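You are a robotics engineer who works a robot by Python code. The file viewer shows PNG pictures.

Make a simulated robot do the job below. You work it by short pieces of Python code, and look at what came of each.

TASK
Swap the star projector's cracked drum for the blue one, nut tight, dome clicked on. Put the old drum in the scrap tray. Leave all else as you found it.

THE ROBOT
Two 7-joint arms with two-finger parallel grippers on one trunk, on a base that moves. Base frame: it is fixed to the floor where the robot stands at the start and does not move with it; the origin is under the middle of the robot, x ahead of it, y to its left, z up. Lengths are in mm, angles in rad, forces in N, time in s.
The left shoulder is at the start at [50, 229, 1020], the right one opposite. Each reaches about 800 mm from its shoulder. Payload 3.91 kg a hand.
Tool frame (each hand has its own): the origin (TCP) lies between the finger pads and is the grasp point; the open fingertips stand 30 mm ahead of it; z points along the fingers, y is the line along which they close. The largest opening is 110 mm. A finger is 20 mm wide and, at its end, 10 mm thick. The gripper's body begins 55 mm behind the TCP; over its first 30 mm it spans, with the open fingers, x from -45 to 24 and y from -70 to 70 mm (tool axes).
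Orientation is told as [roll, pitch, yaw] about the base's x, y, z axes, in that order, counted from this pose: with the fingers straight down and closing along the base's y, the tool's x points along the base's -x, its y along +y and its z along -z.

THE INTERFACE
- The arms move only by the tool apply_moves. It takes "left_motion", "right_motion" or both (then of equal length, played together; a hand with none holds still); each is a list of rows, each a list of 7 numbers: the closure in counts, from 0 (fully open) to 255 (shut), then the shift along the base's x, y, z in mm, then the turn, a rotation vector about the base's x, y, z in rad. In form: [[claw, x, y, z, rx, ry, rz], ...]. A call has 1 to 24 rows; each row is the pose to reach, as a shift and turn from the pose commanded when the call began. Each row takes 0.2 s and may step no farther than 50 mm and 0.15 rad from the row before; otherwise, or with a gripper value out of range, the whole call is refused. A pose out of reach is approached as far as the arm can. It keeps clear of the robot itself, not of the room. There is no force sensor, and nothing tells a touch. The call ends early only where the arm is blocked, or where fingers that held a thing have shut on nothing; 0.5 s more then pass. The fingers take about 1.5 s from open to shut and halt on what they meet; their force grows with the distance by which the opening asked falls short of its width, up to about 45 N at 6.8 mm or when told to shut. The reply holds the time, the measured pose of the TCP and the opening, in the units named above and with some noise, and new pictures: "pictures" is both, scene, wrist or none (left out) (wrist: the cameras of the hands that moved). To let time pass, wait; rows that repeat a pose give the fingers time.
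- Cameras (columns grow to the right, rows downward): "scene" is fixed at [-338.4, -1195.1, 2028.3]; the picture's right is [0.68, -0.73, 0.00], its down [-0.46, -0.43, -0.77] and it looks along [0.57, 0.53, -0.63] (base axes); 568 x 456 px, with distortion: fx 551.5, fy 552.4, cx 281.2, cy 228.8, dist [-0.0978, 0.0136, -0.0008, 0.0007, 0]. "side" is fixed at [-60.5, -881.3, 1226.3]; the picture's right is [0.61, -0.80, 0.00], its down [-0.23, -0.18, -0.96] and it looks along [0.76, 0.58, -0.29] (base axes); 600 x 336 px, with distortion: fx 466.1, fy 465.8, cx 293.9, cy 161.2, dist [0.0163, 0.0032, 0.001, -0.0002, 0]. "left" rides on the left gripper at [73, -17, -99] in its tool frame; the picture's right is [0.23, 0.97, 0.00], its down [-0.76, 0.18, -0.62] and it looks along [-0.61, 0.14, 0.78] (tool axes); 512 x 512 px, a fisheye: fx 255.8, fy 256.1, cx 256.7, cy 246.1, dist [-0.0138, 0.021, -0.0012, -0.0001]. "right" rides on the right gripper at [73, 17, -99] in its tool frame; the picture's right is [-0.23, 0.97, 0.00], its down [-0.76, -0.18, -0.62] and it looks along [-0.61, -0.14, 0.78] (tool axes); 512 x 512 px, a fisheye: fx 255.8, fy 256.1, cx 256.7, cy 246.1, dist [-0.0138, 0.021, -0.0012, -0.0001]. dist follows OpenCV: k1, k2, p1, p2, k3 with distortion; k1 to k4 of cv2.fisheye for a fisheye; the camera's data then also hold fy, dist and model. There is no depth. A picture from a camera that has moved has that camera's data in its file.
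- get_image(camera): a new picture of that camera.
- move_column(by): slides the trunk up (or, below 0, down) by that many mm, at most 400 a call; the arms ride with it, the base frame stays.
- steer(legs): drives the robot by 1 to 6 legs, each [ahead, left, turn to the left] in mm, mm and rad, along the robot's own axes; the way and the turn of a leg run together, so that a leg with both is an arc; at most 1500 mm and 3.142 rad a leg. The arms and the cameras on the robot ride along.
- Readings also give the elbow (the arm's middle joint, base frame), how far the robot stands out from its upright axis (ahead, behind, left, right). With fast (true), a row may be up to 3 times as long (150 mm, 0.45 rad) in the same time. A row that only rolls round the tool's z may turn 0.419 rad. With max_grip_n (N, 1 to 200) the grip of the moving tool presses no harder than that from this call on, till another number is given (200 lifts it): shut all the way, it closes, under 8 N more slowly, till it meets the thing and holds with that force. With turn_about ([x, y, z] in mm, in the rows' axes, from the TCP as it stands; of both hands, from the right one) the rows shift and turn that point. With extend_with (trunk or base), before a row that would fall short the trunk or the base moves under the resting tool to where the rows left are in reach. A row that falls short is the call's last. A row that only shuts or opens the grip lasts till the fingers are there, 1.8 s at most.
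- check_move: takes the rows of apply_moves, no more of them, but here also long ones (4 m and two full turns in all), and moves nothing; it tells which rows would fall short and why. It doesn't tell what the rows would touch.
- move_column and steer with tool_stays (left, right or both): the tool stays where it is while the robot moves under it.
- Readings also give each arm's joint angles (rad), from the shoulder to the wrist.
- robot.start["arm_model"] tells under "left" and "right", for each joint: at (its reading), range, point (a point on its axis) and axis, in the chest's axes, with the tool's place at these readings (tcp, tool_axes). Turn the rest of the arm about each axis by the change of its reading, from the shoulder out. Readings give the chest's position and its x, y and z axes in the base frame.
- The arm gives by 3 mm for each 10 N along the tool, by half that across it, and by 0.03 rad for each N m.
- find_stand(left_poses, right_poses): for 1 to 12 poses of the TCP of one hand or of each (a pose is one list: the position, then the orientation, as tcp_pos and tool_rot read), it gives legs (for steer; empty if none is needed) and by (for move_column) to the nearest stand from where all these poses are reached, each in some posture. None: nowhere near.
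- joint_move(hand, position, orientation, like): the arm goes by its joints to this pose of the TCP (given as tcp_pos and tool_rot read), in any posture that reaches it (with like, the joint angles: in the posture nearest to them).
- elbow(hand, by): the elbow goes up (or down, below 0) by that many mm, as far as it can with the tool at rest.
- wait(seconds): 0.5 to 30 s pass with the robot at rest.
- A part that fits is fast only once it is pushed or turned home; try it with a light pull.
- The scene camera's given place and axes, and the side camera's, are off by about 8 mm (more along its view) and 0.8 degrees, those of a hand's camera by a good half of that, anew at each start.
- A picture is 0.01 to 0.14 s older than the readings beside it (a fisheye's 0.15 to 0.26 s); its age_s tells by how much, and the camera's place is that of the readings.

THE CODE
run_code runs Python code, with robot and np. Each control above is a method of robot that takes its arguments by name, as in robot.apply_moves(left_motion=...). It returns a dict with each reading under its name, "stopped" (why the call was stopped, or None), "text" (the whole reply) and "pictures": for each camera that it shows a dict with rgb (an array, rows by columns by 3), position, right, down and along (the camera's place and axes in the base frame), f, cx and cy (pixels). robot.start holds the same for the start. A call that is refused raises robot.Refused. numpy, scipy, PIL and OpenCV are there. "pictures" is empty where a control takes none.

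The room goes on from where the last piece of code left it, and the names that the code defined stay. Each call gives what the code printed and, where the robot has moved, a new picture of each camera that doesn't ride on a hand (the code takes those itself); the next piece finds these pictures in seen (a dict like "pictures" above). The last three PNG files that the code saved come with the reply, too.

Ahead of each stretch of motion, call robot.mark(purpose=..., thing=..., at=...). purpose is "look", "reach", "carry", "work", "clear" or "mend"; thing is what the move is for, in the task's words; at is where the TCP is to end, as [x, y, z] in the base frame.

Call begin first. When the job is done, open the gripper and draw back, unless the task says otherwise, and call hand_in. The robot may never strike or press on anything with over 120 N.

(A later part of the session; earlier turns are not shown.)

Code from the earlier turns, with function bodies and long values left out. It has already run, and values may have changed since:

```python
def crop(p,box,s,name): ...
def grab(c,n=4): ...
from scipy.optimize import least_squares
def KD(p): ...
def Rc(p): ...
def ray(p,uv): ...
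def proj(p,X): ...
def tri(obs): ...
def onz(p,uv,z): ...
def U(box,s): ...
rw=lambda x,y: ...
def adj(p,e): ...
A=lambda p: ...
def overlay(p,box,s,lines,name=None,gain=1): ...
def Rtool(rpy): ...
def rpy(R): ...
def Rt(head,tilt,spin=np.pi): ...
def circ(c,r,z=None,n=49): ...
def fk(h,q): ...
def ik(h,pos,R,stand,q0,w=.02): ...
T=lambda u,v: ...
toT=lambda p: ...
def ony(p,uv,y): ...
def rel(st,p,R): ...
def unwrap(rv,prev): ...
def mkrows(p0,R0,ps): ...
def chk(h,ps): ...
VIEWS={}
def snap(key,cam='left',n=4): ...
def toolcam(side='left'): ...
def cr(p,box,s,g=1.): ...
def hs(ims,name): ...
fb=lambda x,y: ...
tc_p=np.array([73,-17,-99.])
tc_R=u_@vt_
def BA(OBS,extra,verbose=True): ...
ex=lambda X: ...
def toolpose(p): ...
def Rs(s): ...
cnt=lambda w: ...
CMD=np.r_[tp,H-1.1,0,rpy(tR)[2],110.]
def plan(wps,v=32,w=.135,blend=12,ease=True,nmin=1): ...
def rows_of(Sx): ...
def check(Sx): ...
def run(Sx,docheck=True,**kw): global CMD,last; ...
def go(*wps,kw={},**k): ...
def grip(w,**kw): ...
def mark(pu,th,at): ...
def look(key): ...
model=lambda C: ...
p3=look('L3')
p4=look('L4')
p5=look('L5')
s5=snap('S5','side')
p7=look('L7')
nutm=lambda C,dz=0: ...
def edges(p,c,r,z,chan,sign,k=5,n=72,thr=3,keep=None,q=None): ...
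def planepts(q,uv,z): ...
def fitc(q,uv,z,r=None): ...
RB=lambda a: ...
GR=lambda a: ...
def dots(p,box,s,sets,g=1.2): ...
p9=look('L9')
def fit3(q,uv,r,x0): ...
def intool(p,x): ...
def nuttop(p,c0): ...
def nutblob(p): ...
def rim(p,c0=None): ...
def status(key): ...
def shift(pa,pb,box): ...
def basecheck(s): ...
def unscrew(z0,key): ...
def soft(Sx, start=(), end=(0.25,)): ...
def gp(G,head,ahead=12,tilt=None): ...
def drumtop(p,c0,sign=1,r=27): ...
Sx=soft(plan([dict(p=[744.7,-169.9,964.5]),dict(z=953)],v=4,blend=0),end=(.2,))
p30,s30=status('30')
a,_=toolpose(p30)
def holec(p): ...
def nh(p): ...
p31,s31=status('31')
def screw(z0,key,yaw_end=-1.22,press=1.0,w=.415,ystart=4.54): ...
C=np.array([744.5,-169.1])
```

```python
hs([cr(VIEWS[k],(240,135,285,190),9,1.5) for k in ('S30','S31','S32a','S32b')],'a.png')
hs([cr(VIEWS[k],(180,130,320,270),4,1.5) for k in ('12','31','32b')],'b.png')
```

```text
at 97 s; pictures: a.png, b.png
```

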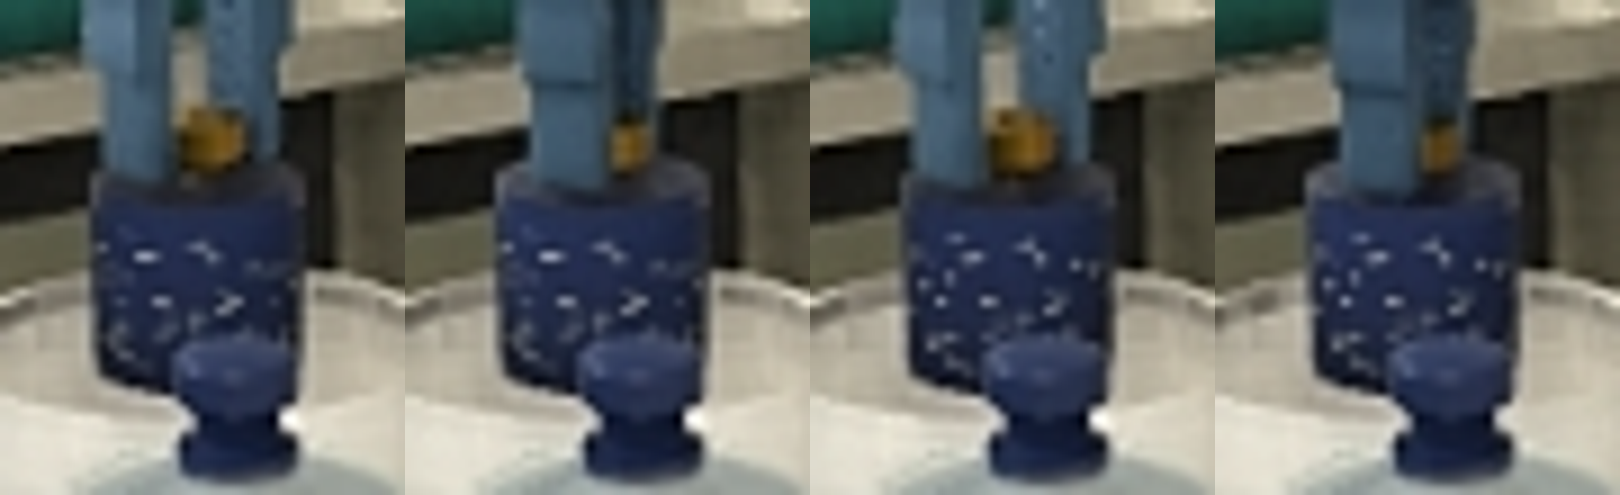

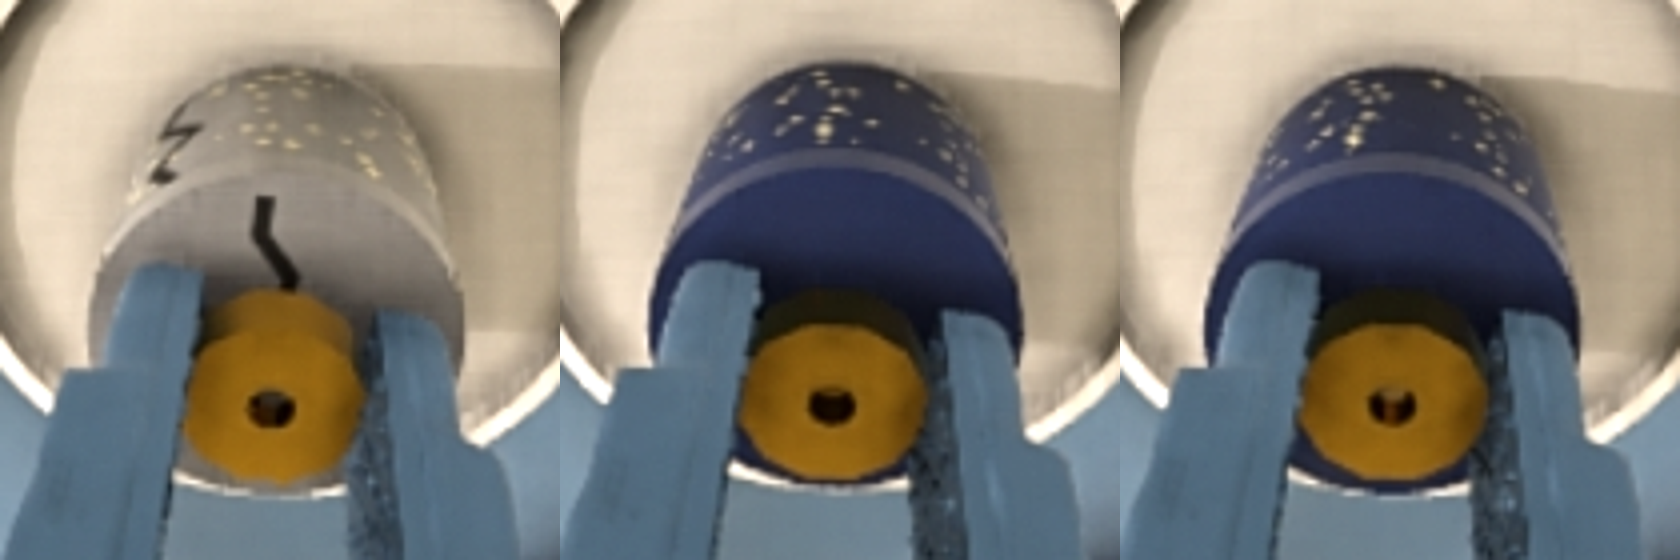

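```python
def screw(z0,key,yaw_end=-1.22,press=1.0,w=.415,ystart=4.54):
    z1=z0-press-(ystart-yaw_end)/6.283
    mark('work','nut',[*C,z1])
    grip(34)
    Sx=plan([dict(p=[*C,z0],yaw=ystart)],w=.415); Sx[:,2]=z0; run(Sx)
    grip(0)
    pa,sa_=status(key+'a'); print('  nh',nh(pa))
    go(dict(yaw=yaw_end,z=z1),w=w)
    pb,sb_=status(key+'b'); print('  nh',nh(pb)); basecheck(sb_)
    hs([cr(q,(200,170,300,270),5,1.5) for q in (p9,pa,pb)],'a.png'); hs([cr(s,(225,125,300,205),8,1.4) for s in (sa_,sb_)],'b.png')
screw(955.0,'33')
```

```text
1 rows t 97.8 cmd [ 744.5   -169.1    952.583   -1.489    0.      -1.22    34.   ] 
   meas [744.3, -168.2, 951.8] [-0.001, 0.004, -1.221] w 33.6 q [2.023, 1.166, -1.67, 2.073, -1.262, 1.761, -2.848] el [714.2, 125.5, 1079.4] chest [281.8, -200.1, 1019.7]
Traceback (most recent call last):
  File "code43", line 12, in <module>
    screw(955.0,'33')
    ~~~~~^^^^^^^^^^^^
  File "code43", line 6, in screw
    Sx=plan([dict(p=[*C,z0],yaw=ystart)],w=.415); Sx[:,2]=z0; run(Sx)
                                                              ~~~^^^^
  File "code16", line 43, in run
    part=Sx[i:i+24]; last=robot.apply_moves(left_motion=rows_of(part),**kw); CMD=part[-1].copy()
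                          ~~~~~~~~~~~~~~~~~^^^^^^^^^^^^^^^^^^^^^^^^^^^^^^^^
Refused: row 1 steps farther than a row can; nothing moved
at 98 s; pictures: scene, side
```

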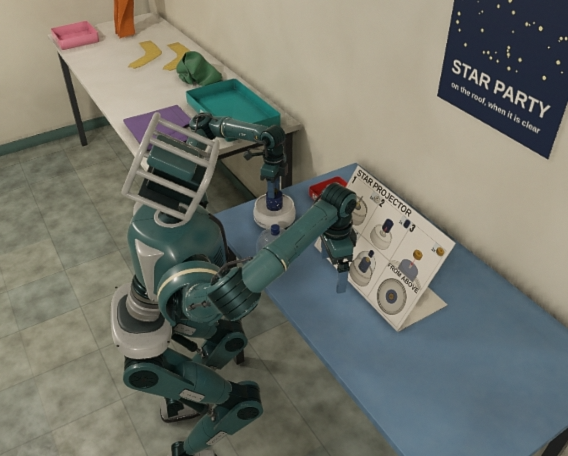

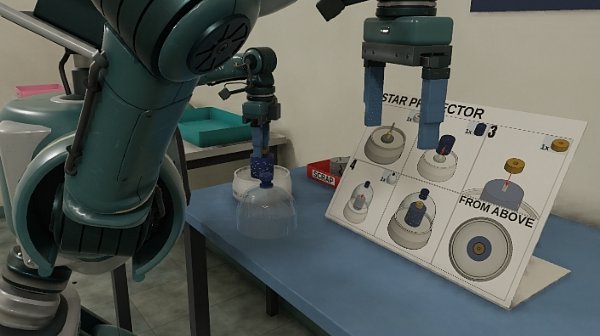

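```python
def screw(z0,key,yaw_end=-1.22,press=1.0,w=.415,ystart=4.54):
    z1=z0-press-(ystart-yaw_end)/6.283
    mark('work','nut',[*C,z1])
    if CMD[6]!=34: grip(34)
    Sx=plan([dict(p=[*C,z0],yaw=ystart)],w=.415); Sx[:,2]=z0; Sx[0,5]=min(Sx[0,5],CMD[5]+.145); run(Sx)
    grip(0)
    pa,sa_=status(key+'a'); print('  nh',nh(pa))
    go(dict(yaw=yaw_end,z=z1),w=w)
    pb,sb_=status(key+'b'); print('  nh',nh(pb)); basecheck(sb_)
    hs([cr(q,(200,170,300,270),5,1.5) for q in (p9,pa,pb)],'a.png'); hs([cr(s,(225,125,300,205),8,1.4) for s in (sa_,sb_)],'b.png')
screw(955.0,'33')
```

```text
16 rows t 101.6 cmd [ 744.5   -169.1    955.      -1.489    0.       4.54    34.   ] 
   meas [745.5, -168.2, 954.5] [-0.002, 0.0, -1.74] w 33.6 q [2.368, 1.121, -2.073, 2.068, -1.175, 1.623, 2.862] el [694.2, 128.4, 1120.9] chest [281.8, -200.0, 1019.7]
1 rows t 102.5 cmd [ 744.5   -169.1    955.      -1.489    0.       4.54     0.   ] 
   meas [746.0, -168.4, 954.6] [0.0, 0.0, -1.748] w 23.2 q [2.368, 1.121, -2.072, 2.068, -1.176, 1.623, 2.854] el [694.2, 128.4, 1120.9] chest [281.9, -200.2, 1019.7]
33a tool [ 745.923 -168.014  953.477] err [ 1.423  1.086 -1.523] [ 0.282  0.539 -1.995]
  rim in tool [-0.61  -0.358 76.95 ] blob [ 248.1    225.994 1553.389]
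  nh [60.313 54.233]
16 rows t 106.1 cmd [ 744.5   -169.1    953.083   -1.489    0.      -1.22     0.   ] 
   meas [745.4, -168.4, 952.8] [0.001, 0.0, -1.224] w 23.2 q [1.998, 1.164, -1.639, 2.07, -1.264, 1.775, -2.848] el [709.3, 125.7, 1075.3] chest [281.7, -200.2, 1019.7]
33b tool [ 744.212 -168.129  953.004] err [-0.288  0.971 -0.079] [ 3.564  1.786 -4.177]
  rim in tool [-0.748 -0.367 76.045] blob [ 248.276  226.111 1532.102]
  nh [59.438 53.395]
  base shift mm (side view right,down): L [-1.058  0.318] R [-1.278 -0.609] label [0.31  0.688]
at 106 s; pictures: scene, side, a.png, b.png
```

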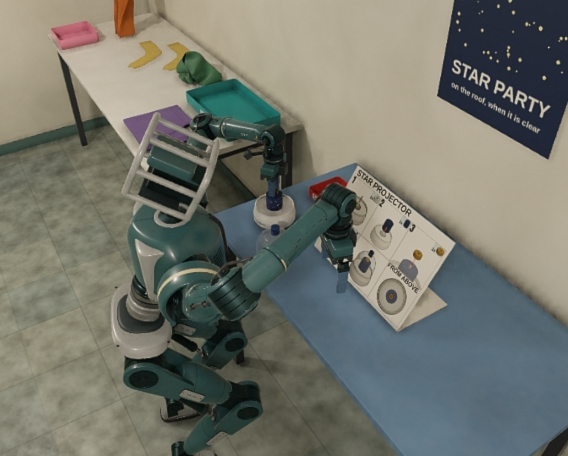

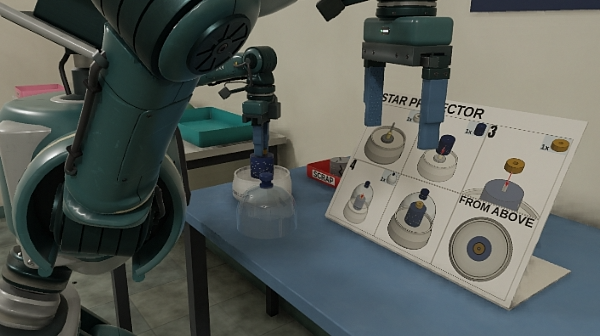

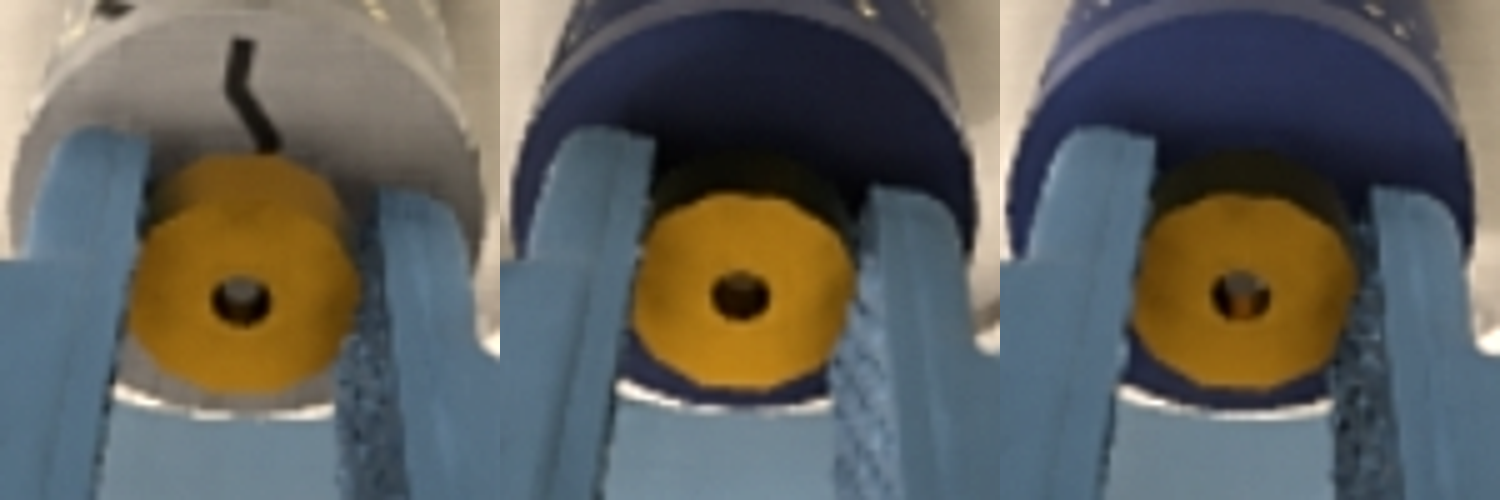

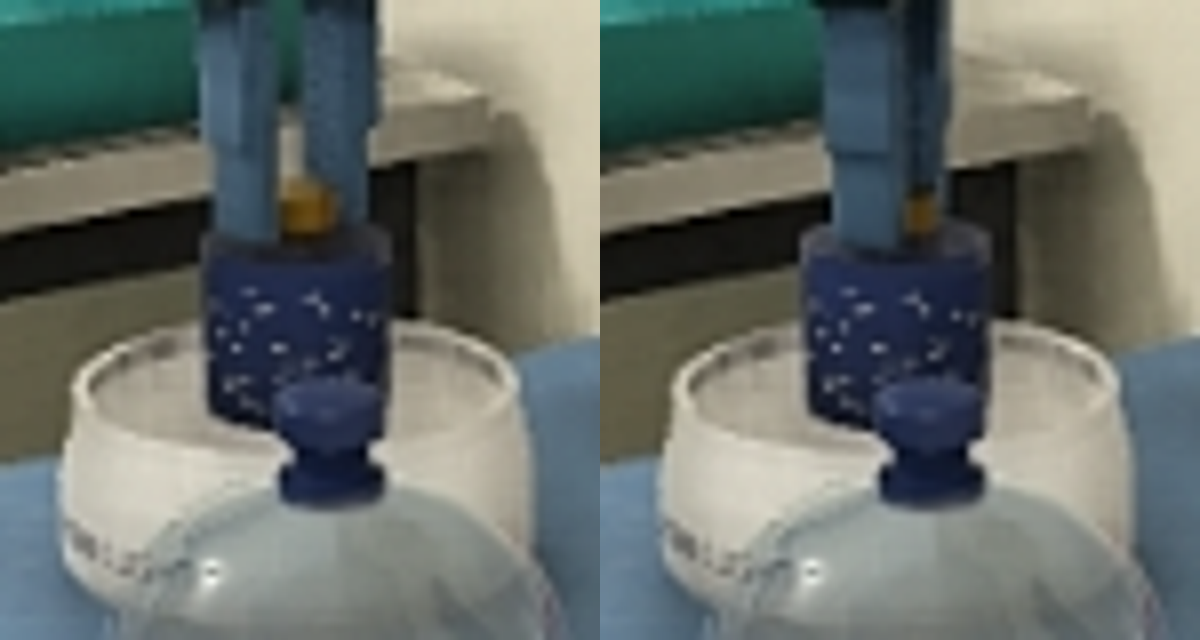

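```python
def nut2(p):
    a,_=toolpose(p); x=np.array([a[0],a[1],a[2]-16.]); Rch=lambda im:im[...,0]
    for k in (5,3,2):
        e=edges(p,x,12.4,x[2],RB,-1,k=k,keep=lambda a,b:b[1]>-.05,n=96); e2=edges(p,x,12.4,x[2],Rch,-1,k=min(k,3),keep=lambda a,b:b[1]<-.6,thr=1.5,n=96)
        e=np.vstack([e,e2]) if len(e2) else e
        x[:2]=fitc(A(p),e,x[2])[:2]
    return x
def nh(p):
    q=dict(p); c=p['cmd']; R=Rs(c); q['position']=c[:3]+R@tc_p; q['right'],q['down'],q['along']=(R@tc_R).T
    out=[]
    for pp in (p,q):
        x=rim(pp); o,d=ray(A(pp),proj(A(pp),nut2(pp))[0]); t=(x[:2]-o[:2])@d[:2]/(d[:2]@d[:2]); out.append((o+t*d)[2]-x[2])
    return np.array(out)
for k,tn in (('L9',0),('L10',.255),('L11',.907),('12',.907),('13',1.824),('14a',1.824),('14b',2.74),('15a',2.74),('30',3),('31',2.083),('32a',2.083),('32b',1.166),('33a',1.166),('33b',.25)): print(k,nh(VIEWS[k]),nh(VIEWS[k])-tn)
```

```text
L9 [57.784 58.114] [57.784 58.114]
L10 [57.873 58.268] [57.618 58.013]
L11 [58.757 58.758] [57.85  57.851]
12 [58.479 58.972] [57.572 58.065]
13 [59.705 59.677] [57.881 57.853]
14a [59.448 59.715] [57.624 57.891]
14b [60.283 60.206] [57.543 57.466]
15a [60.364 60.452] [57.624 57.712]
30 [60.447 60.842] [57.447 57.842]
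31 [59.692 59.935] [57.609 57.852]
32a [59.705 59.961] [57.622 57.878]
32b [58.848 58.687] [57.682 57.521]
33a [58.98  58.962] [57.814 57.796]
33b [58.201 57.829] [57.951 57.579]
at 106 s; pictures: none, as the robot has not moved
```

```python
z0=954.3
mark('work','nut',[*C,z0-1.2])
grip(34)
Sx=plan([dict(p=[*C,z0],yaw=1.92)],w=.40); Sx[:,2]=z0; Sx[0,5]=min(Sx[0,5],CMD[5]+.145); run(Sx)
grip(0)
pa,sa_=status('34a'); print('  nh',nh(pa))
def turned(s): return shift(sa_,s,(252,160,272,171)),shift(sa_,s,(234,189,242,198))
steps=[]
for i,(y,z) in enumerate(((1.1,953.4),(.75,953.3),(.4,953.2),(.15,953.1))):
    run(soft(plan([dict(yaw=y,z=z)],w=.14,ease=False),end=(.15,)))
    pb,sb_=status('34%d'%i); t=turned(sb_); steps.append((pb,sb_)); print('  nh',nh(pb),'stars,label',t)
    if abs(t[0][0])>.5 or abs(t[1][0])>.6: break
hs([cr(q,(210,185,290,265),4,1.5) for q in [pa]+[a for a,b in steps]],'a.png'); hs([cr(s,(225,125,300,205),8,1.4) for s in (sa_,sb_)],'b.png')
```

```text
1 rows t 106.6 cmd [ 744.5   -169.1    953.083   -1.489    0.      -1.22    34.   ] 
   meas [743.4, -167.3, 953.3] [-0.002, 0.004, -1.218] w 33.9 q [1.998, 1.168, -1.641, 2.075, -1.264, 1.775, -2.841] el [706.7, 122.9, 1076.9] chest [281.8, -200.1, 1019.6]
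10 rows t 109.0 cmd [ 744.5   -169.1    954.3     -1.489    0.       1.92    34.   ] 
   meas [743.6, -168.2, 953.1] [0.001, -0.006, 1.925] w 33.9 q [2.175, 1.152, -1.843, 2.07, -1.222, 1.709, 0.279] el [701.9, 124.4, 1099.1] chest [281.5, -199.3, 1018.5]
1 rows t 110.0 cmd [ 744.5   -169.1    954.3     -1.489    0.       1.92     0.   ] 
   meas [744.1, -168.2, 953.1] [0.0, -0.005, 1.917] w 23.0 q [2.173, 1.152, -1.843, 2.07, -1.223, 1.709, 0.271] el [701.9, 124.4, 1099.1] chest [281.6, -199.3, 1018.5]
34a tool [ 744.964 -167.943  952.883] err [ 0.464  1.157 -1.417] [ 4.441  2.508 -0.996]
  rim in tool [ 1.41  -0.398 75.488] blob [ 249.331  223.484 1727.886]
  nh [57.983 58.474]
7 rows t 111.6 cmd [ 744.5   -169.1    953.4     -1.489    0.       1.1      0.   ] 
   meas [746.5, -168.1, 952.3] [0.0, -0.006, 1.101] w 23.0 q [2.152, 1.154, -1.819, 2.07, -1.234, 1.716, -0.543] el [706.9, 124.5, 1095.5] chest [281.7, -199.1, 1018.9]
340 tool [ 745.224 -167.666  953.073] err [ 0.724  1.434 -0.327] [ 4.521 -2.384  1.014]
  rim in tool [ 1.399 -0.409 75.205] blob [ 248.951  223.706 1631.887]
  nh [57.629 58.16 ] stars,label (array([-0.016, -0.002]), array([0.091, 0.071]))
4 rows t 112.7 cmd [ 744.5   -169.1    953.3     -1.489    0.       0.75     0.   ] 
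   meas [746.8, -168.3, 952.2] [0.0, -0.004, 0.748] w 23.0 q [2.115, 1.157, -1.777, 2.07, -1.243, 1.73, -0.892] el [708.2, 126.3, 1089.4] chest [281.7, -199.1, 1018.9]
341 tool [ 744.92  -168.825  951.742] err [ 0.42   0.275 -1.558] [ 3.915 -2.34  -2.618]
  rim in tool [ 1.416 -0.382 75.101] blob [ 248.831  223.089 1688.445]
  nh [57.586 58.082] stars,label (array([-0.009, -0.001]), array([0.206, 0.136]))
4 rows t 113.9 cmd [ 744.5   -169.1    953.2     -1.489    0.       0.4      0.   ] 
   meas [747.0, -168.6, 952.2] [0.0, -0.005, 0.396] w 23.0 q [2.108, 1.159, -1.768, 2.072, -1.246, 1.73, -1.241] el [708.0, 127.9, 1088.6] chest [281.7, -199.8, 1021.7]
342 tool [ 745.048 -168.656  952.071] err [ 0.548  0.444 -1.129] [ 1.917 -4.694 -3.788]
  rim in tool [ 1.415 -0.341 75.069] blob [ 248.921  223.728 1624.379]
  nh [57.509 58.   ] stars,label (array([-0.074,  0.028]), array([0.146, 0.148]))
3 rows t 114.7 cmd [ 744.5   -169.1    953.1     -1.489    0.       0.15     0.   ] 
   meas [745.9, -168.0, 953.2] [0.0, -0.005, 0.158] w 23.0 q [2.082, 1.161, -1.738, 2.072, -1.253, 1.738, -1.478] el [705.9, 125.2, 1085.8] chest [281.7, -199.9, 1021.7]
343 tool [ 745.392 -168.457  951.884] err [ 0.892  0.643 -1.216] [ 2.725 -5.835  7.961]
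  rim in tool [ 1.453 -0.284 75.043] blob [ 248.673  223.384 1638.812]
  nh [57.413 57.994] stars,label (array([-0.061,  0.039]), array([0.176, 0.167]))
at 115 s; pictures: scene, side, a.png, b.png
```

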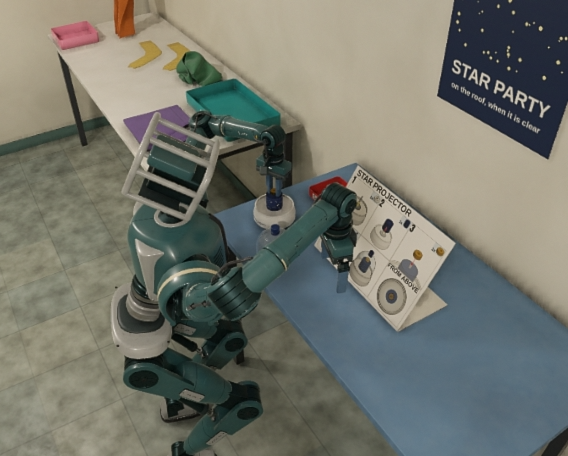

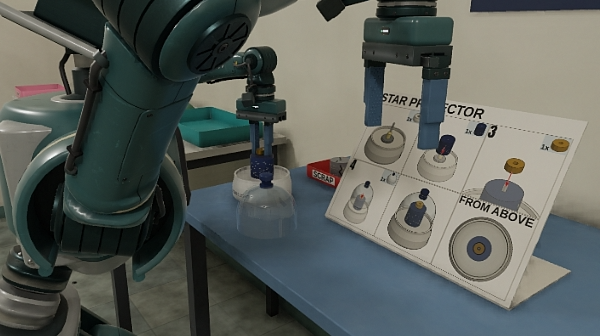

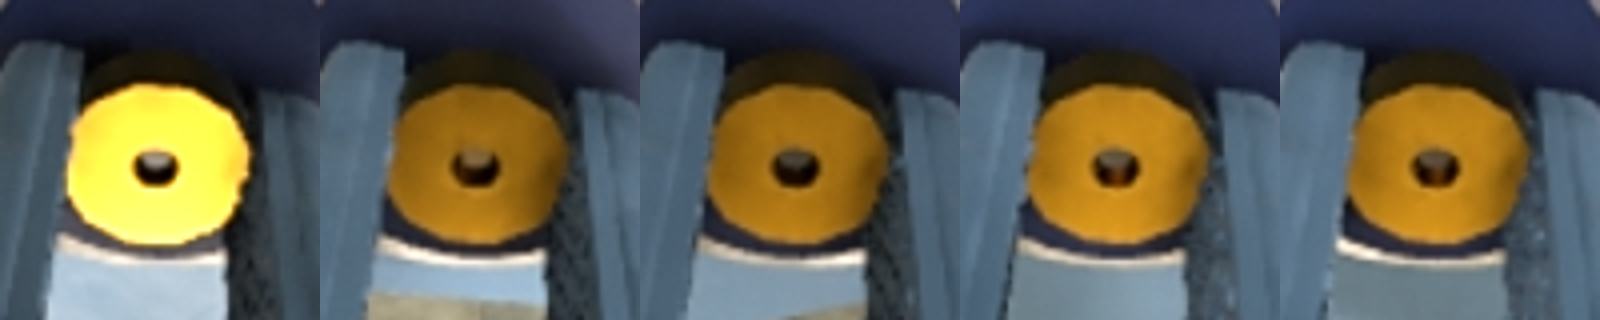

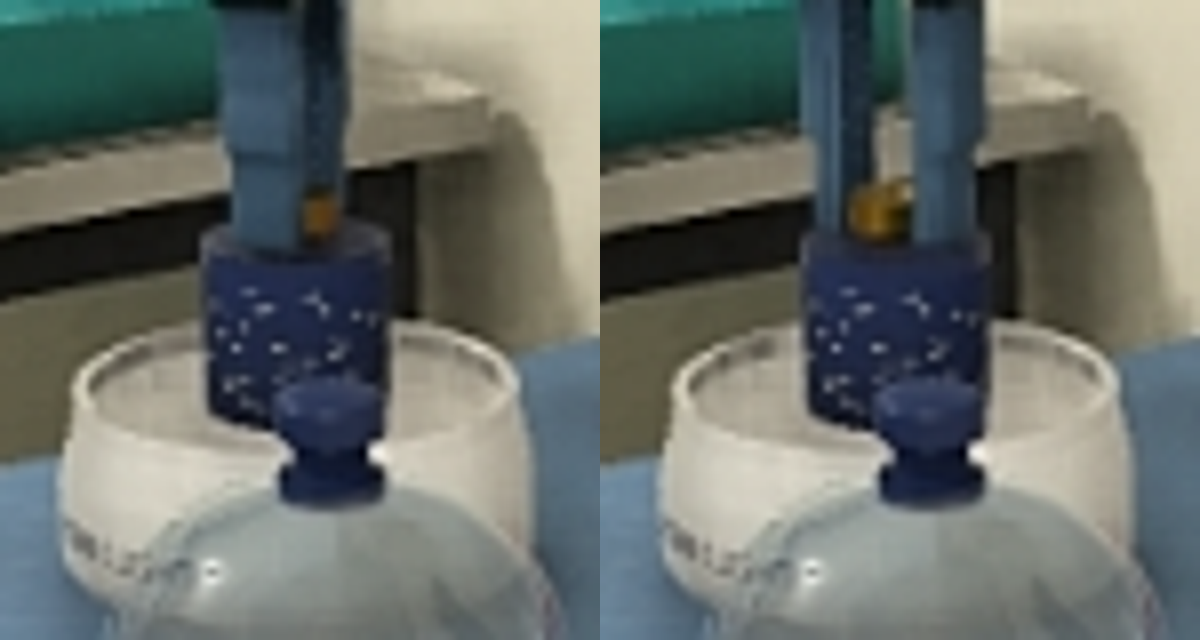

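```python
def polyphase(p):
    x=nut2(p); Rch=lambda im:im[...,0]
    e=np.vstack([edges(p,x,12.4,x[2],RB,-1,k=2,keep=lambda a,b:b[1]>.3,n=240),edges(p,x,12.4,x[2],Rch,-1,k=2,keep=lambda a,b:b[1]<-.5,thr=1.5,n=240)])
    Pp=planepts(A(p),e,x[2])-x[:2]; r=np.linalg.norm(Pp,axis=1); a=np.arctan2(Pp[:,1],Pp[:,0])-p['cmd'][5]; out={}
    for n in (12,14,16):
        M=np.c_[np.cos(n*a),np.sin(n*a),np.ones_like(a),np.cos(a),np.sin(a),np.cos(2*a),np.sin(2*a)]; c=np.linalg.lstsq(M,r,rcond=None)[0]; out[n]=(round(float(np.hypot(*c[:2])),3),round(float(np.degrees(np.arctan2(c[1],c[0])/n)),1))
    return out
for q in [pa]+[a for a,b in steps]: print(polyphase(q))
ph0=polyphase(steps[-1][0]); nb=max(ph0,key=lambda n:ph0[n][0])
for i,y in enumerate((-.1,-.35,-.6)):
    run(soft(plan([dict(yaw=y,z=953.0)],w=.14,ease=False),end=(.15,)))
    pb,sb_=status('35%d'%i); t=turned(sb_); steps.append((pb,sb_)); ph=polyphase(pb); print('  nh',nh(pb),'stars,label',t,ph)
    dph=abs((ph[nb][1]-ph0[nb][1]+180/nb)%(360/nb)-180/nb)
    if abs(t[0][0])>.5 or abs(t[1][0])>.7 or dph>4 or abs(last['left_width']-23)>.5: break
hs([cr(q,(210,185,290,265),5,1.5) for q in [a for a,b in steps[3:]]],'a.png'); hs([cr(s,(225,125,300,205),8,1.4) for s in (sa_,sb_)],'b.png')
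```

```text
{12: (0.068, -7.7), 14: (0.077, -4.2), 16: (0.027, 8.5)}
{12: (0.097, -7.7), 14: (0.073, -4.6), 16: (0.013, 9.8)}
{12: (0.103, -7.2), 14: (0.07, -5.4), 16: (0.013, -11.1)}
{12: (0.115, -7.1), 14: (0.048, -5.9), 16: (0.02, -9.3)}
{12: (0.119, -6.5), 14: (0.051, -4.2), 16: (0.017, -10.2)}
3 rows t 115.8 cmd [ 744.5   -169.1    953.      -1.489    0.      -0.1      0.   ] 
   meas [745.7, -168.5, 953.1] [0.001, -0.003, -0.091] w 23.0 q [2.058, 1.162, -1.709, 2.075, -1.255, 1.747, -1.719] el [706.8, 127.0, 1085.2] chest [281.5, -200.0, 1021.7]
350 tool [ 743.874 -170.311  953.252] err [-0.626 -1.211  0.252] [-2.029 -2.313  8.897]
  rim in tool [ 1.359 -0.339 75.025] blob [ 246.108  231.294 1772.61 ]
  nh [57.614 57.82 ] stars,label (array([-1.695,  0.189]), array([-1.868, -0.133])) {12: (0.109, -6.7), 14: (0.061, -4.2), 16: (0.033, 11.1)}
at 116 s; pictures: scene, side, a.png, b.png
```

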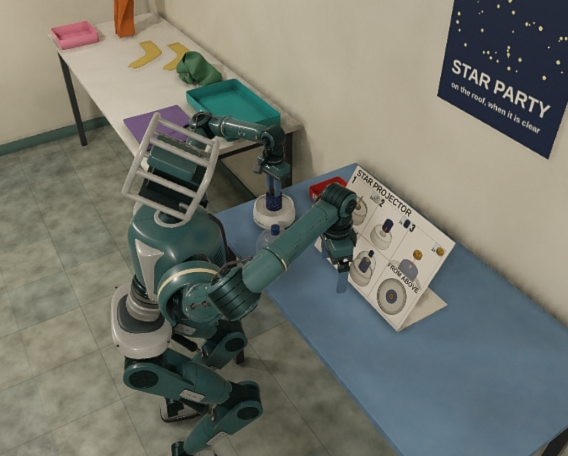

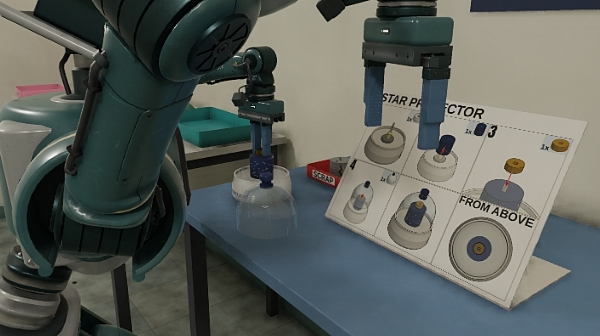

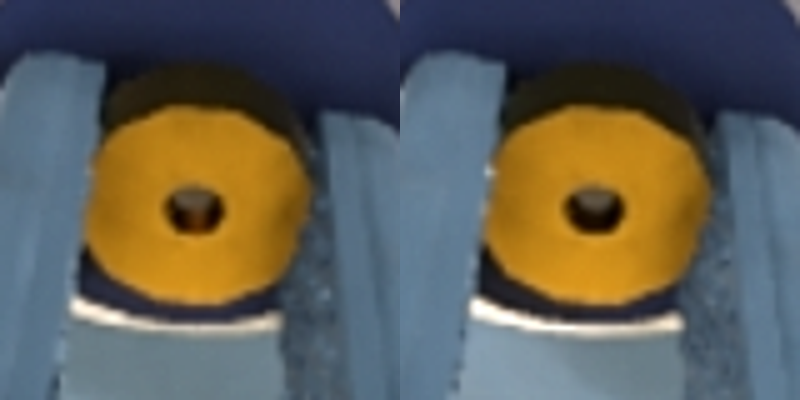

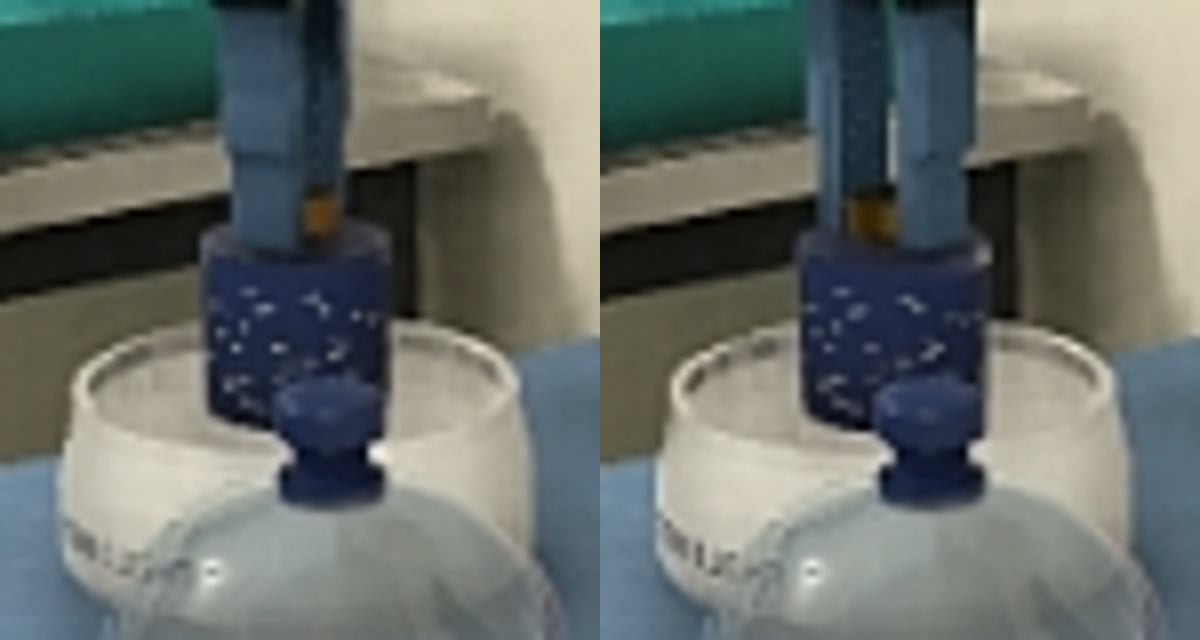

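```python
mark('work','nut',[*C,950.7])
Sx=np.array([CMD.copy() for i in range(4)]); Sx[:,2]=[951.3,950.7,950.7,950.7]; Sx[:,5]=[-.11,-.16,-.21,-.22]
s_prev=sb_
run(Sx)
pb,sb_=status('36'); print('  nh',nh(pb),'stars,label',turned(sb_),polyphase(pb))
print('step: stars',shift(s_prev,sb_,(252,160,272,171)),'edges',shift(s_prev,sb_,(229,168,242,184)),shift(s_prev,sb_,(284,165,292,180)))
hs([cr(s,(225,125,300,205),7,1.4) for s in (sa_,s_prev,sb_)],'b.png'); hs([cr(q,(210,185,290,265),6,1.5) for q in (p9,pb)],'a.png')
```

```text
4 rows t 116.7 cmd [ 744.5   -169.1    950.7     -1.489    0.      -0.22     0.   ] 
   meas [745.6, -168.6, 953.1] [-0.001, -0.005, -0.205] w 23.0 q [2.075, 1.162, -1.73, 2.075, -1.253, 1.738, -1.834] el [708.2, 121.7, 1086.6] chest [280.1, -200.1, 1020.5]
36 tool [ 744.487 -168.93   952.847] err [-0.013  0.17   2.147] [-1.879 -4.654 18.575]
  rim in tool [ 1.573 -0.212 75.153] blob [ 245.823  235.21  1917.046]
  nh [57.85  58.284] stars,label (array([-1.693,  0.186]), array([-1.969, -0.175])) {12: (0.11, -6.5), 14: (0.058, -3.0), 16: (0.029, 10.0)}
step: stars [-0.002 -0.009] edges [-0.059  0.038] [-0.019 -0.037]
at 117 s; pictures: scene, side, b.png, a.png
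```

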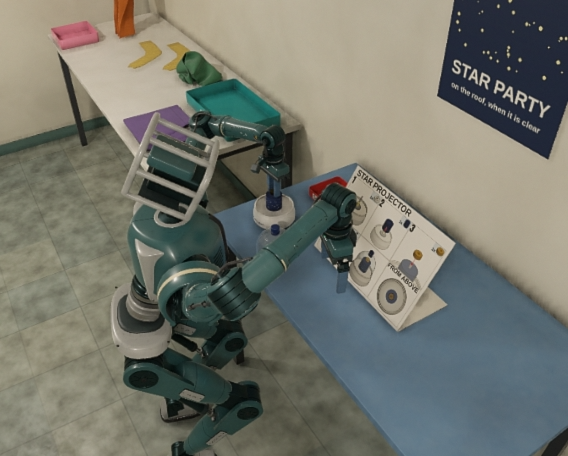

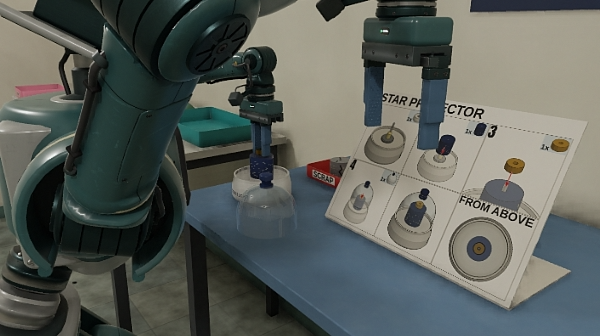

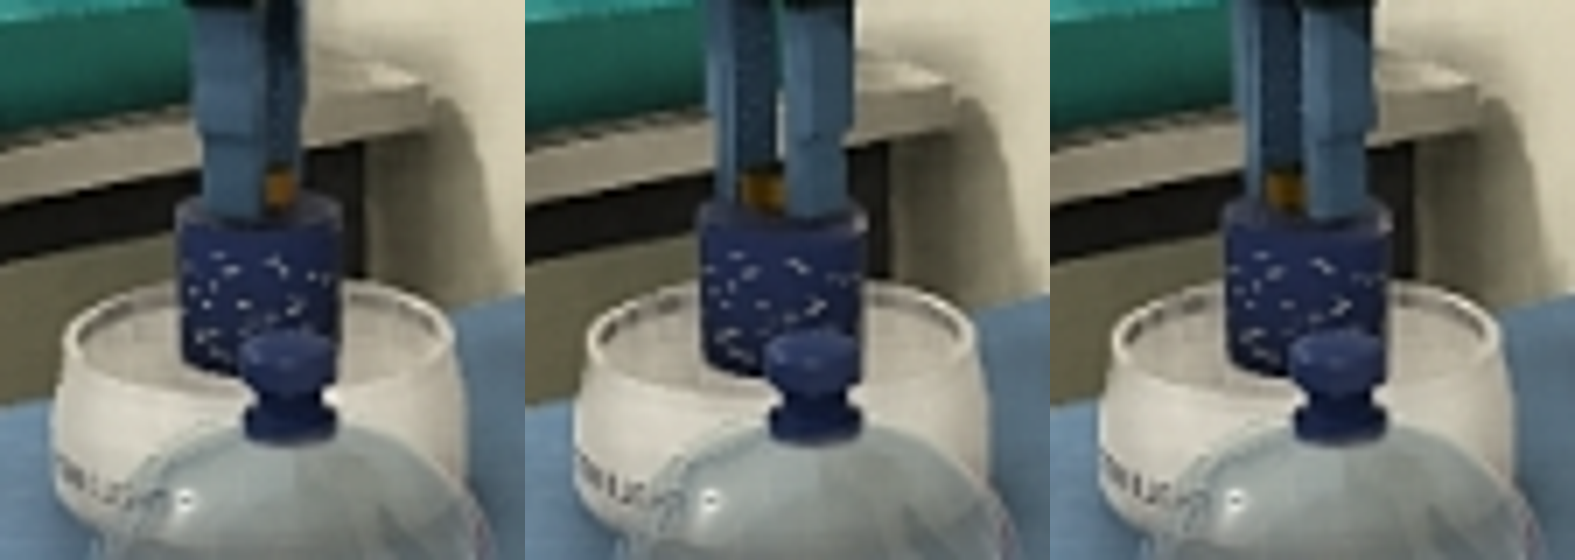

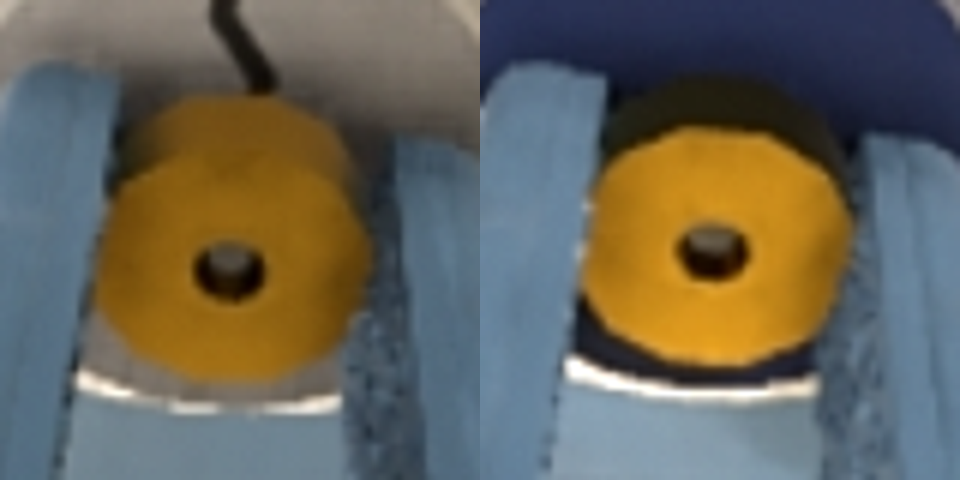

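```python
mark('clear','nut',[*C,985])
s=CMD.copy(); s[2]=952.8; s[6]=42; run(s[None],docheck=False)
if last['left_width']<28: grip(42)
DG=np.array([613.0,-298.1,940.3])
mark('reach','dome',DG)
Sx=soft(plan([dict(z=988),dict(p=[*DG[:2],985],yaw=-.586),dict(z=DG[2])],v=28,blend=6),start=(.4,),end=(.3,.06))
run(Sx)
p37=look('37'); s37=snap('S37','side')
def knobtop(p):
    a,_=toolpose(p); x=np.array([a[0],a[1],a[2]-9.5])
    for k in (5,3,2):
        e=edges(p,x,14,x[2],GR,1,k=k,keep=lambda a,b:b[1]>-.05,n=96,thr=4); x=fit3(A(p),e,14,x)
    return intool(p,x)
for q in (p3,p4,p7,p37): print(knobtop(q))
hs([cr(q,(190,170,310,290),5,1.2) for q in (p7,p37)],'a.png'); cr(p37,(330,180,490,350),6,1.2).save('b.png')
```

```text
1 rows t 117.4 cmd [ 744.5   -169.1    952.8     -1.489    0.      -0.22    42.   ] 
   meas [743.8, -168.6, 951.5] [0.0, -0.005, -0.224] w 42.3 q [2.073, 1.166, -1.728, 2.08, -1.253, 1.738, -1.852] el [707.5, 126.4, 1085.3] chest [280.4, -200.0, 1020.4]
15 rows t 120.8 cmd [ 613.    -298.1    940.3     -1.489    0.      -0.586   42.   ] 
   meas [613.8, -296.7, 938.8] [-0.001, 0.001, -0.589] w 42.3 q [2.026, 0.648, -1.658, 2.145, -1.162, 1.534, -1.67] el [741.4, -21.5, 1133.1] chest [280.4, -200.0, 1020.2]
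37 tool [ 613.346 -297.404  939.386] err [ 0.346  0.696 -0.914] [-0.409  3.209 -2.218]
[-1.345 -0.453 10.788]
[-0.612  0.256 10.883]
[-2.747  0.473 13.807]
[-0.955 -0.228 12.528]
at 121 s; pictures: scene, side, a.png, b.png
```

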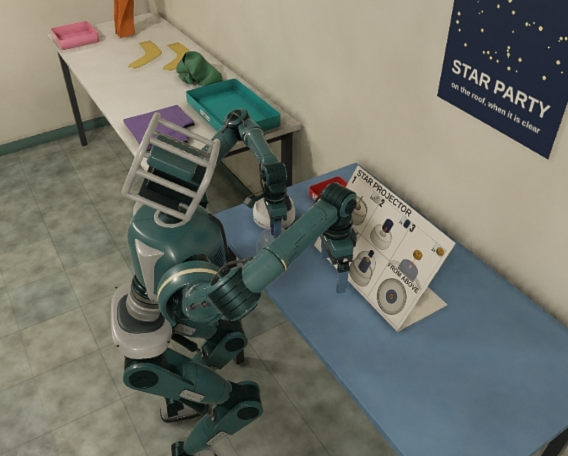

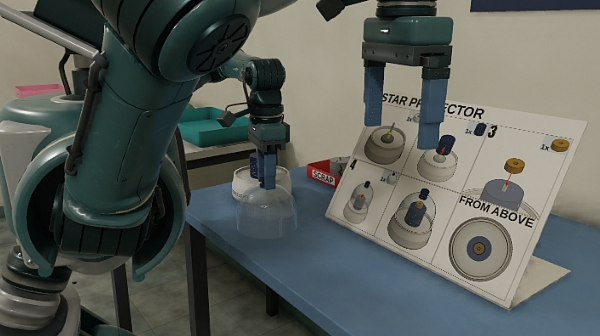

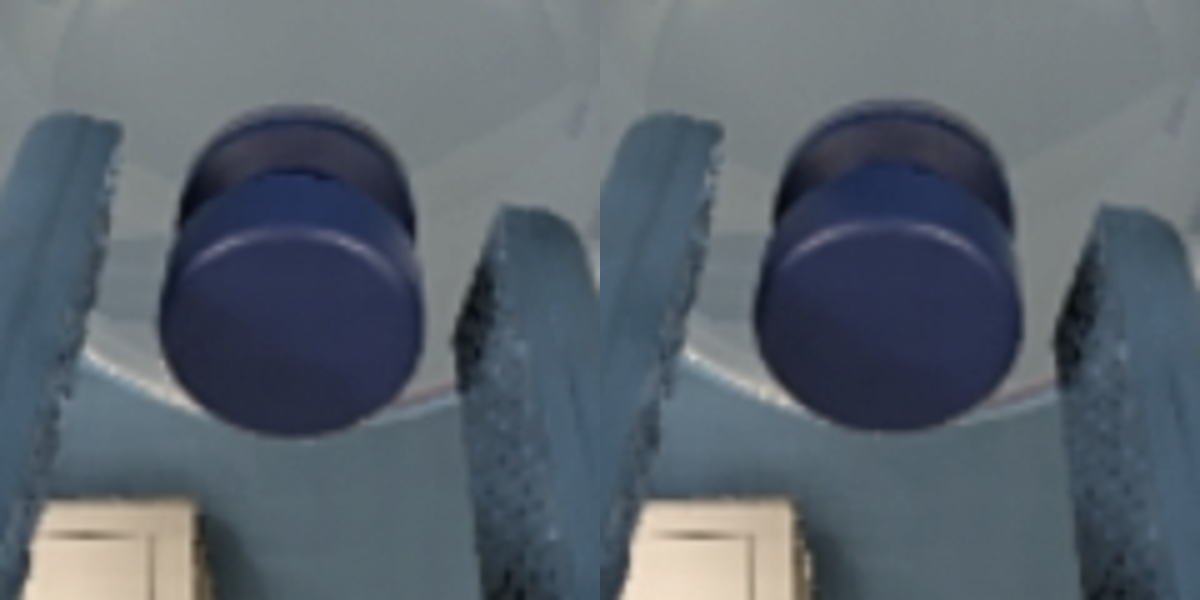

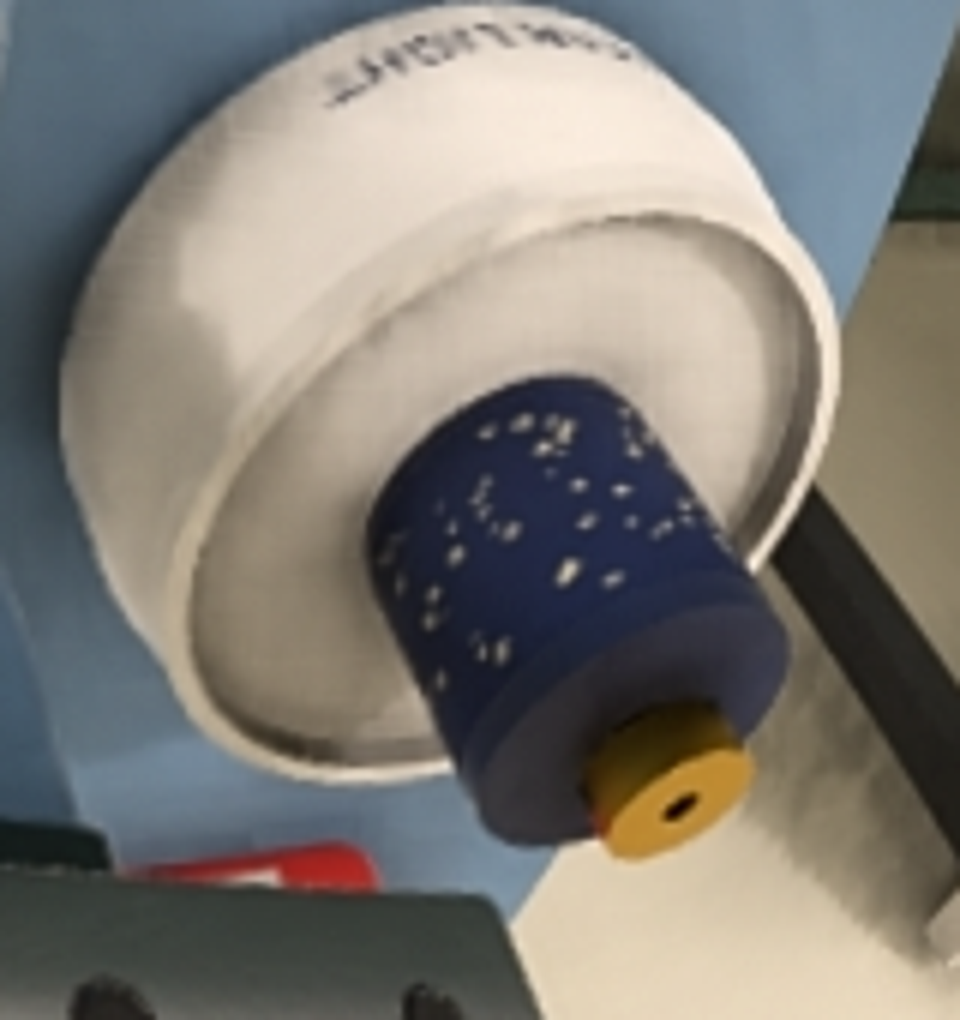

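```python
grip(0,max_grip_n=45)
p38=look('38')
mark('carry','dome',[744.6,-169.2,989])
Cd=np.array([744.6,-169.2])
Sx=soft(plan([dict(z=1025),dict(p=[*(Cd+(DG[:2]-Cd)*.62),1078]),dict(p=[*Cd,1078]),dict(z=1003)],v=30,blend=8),start=(.5,),end=(.3,.06))
run(Sx)
p39=look('39'); s39=snap('S39','side')
def baseout(p):
    x=np.array([*C,848.])
    for k in (5,3,2):
        e=edges(p,x,71.5,x[2],RB,-1,k=k,keep=lambda a,b:b[1]<-.55,n=240,thr=5); x[:2]=fitc2(A(p),e,x[2],71.5,x[:2])
    return x
def fitc2(q,uv,z,r,c0):
    Pp=planepts(q,uv,z); return least_squares(lambda x:np.linalg.norm(Pp-x,axis=1)-r,c0,loss='soft_l1',f_scale=.2).x
for q in (p3,p4,p5,p39): x=baseout(q); print(x,intool(q,x))
print('knob px shift',shift(p4,p38,(228,190,275,260))/2.38,shift(p4,p39,(228,190,275,260))/2.38)
hs([cr(q,(150,70,360,280),3.8,1.2) for q in (p5,p39)],'a.png'); hs([cr(s,(220,100,310,215),7,1.3) for s in (s5,s39)],'b.png')
```

```text
1 rows t 121.6 cmd [ 613.    -298.1    940.3     -1.489    0.      -0.586    0.   ] 
   meas [613.8, -296.7, 939.0] [-0.003, 0.001, -0.589] w 27.3 q [2.026, 0.648, -1.658, 2.145, -1.162, 1.534, -1.67] el [739.3, -23.0, 1131.7] chest [280.4, -200.0, 1020.2]
38 tool [ 613.302 -297.426  939.588] err [ 0.302  0.674 -0.712] [-1.814  3.713 -1.982]
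17 rows t 125.4 cmd [ 744.6   -169.2   1003.      -1.489    0.      -0.586    0.   ] 
   meas [746.0, -168.0, 1002.3] [-0.001, 0.001, -0.589] w 26.9 q [2.26, 1.107, -1.805, 1.986, -1.131, 1.799, -2.248] el [701.2, 116.6, 1116.1] chest [280.5, -199.9, 1020.0]
39 tool [ 744.001 -167.921 1001.429] err [-0.599  1.279 -1.571] [-0.383  2.581 -2.503]
[ 743.972 -170.976  848.   ] [  0.017  -1.052 140.86 ]
[ 744.979 -170.877  848.   ] [  0.142  -0.545 140.677]
[ 745.582 -170.031  848.   ] [ -1.393  -0.616 153.665]
[ 743.258 -168.537  848.   ] [ -0.021  -0.656 153.431]
knob px shift [ 0.049 -0.378] [-0.219 -0.11 ]
at 125 s; pictures: scene, side, a.png, b.png
```

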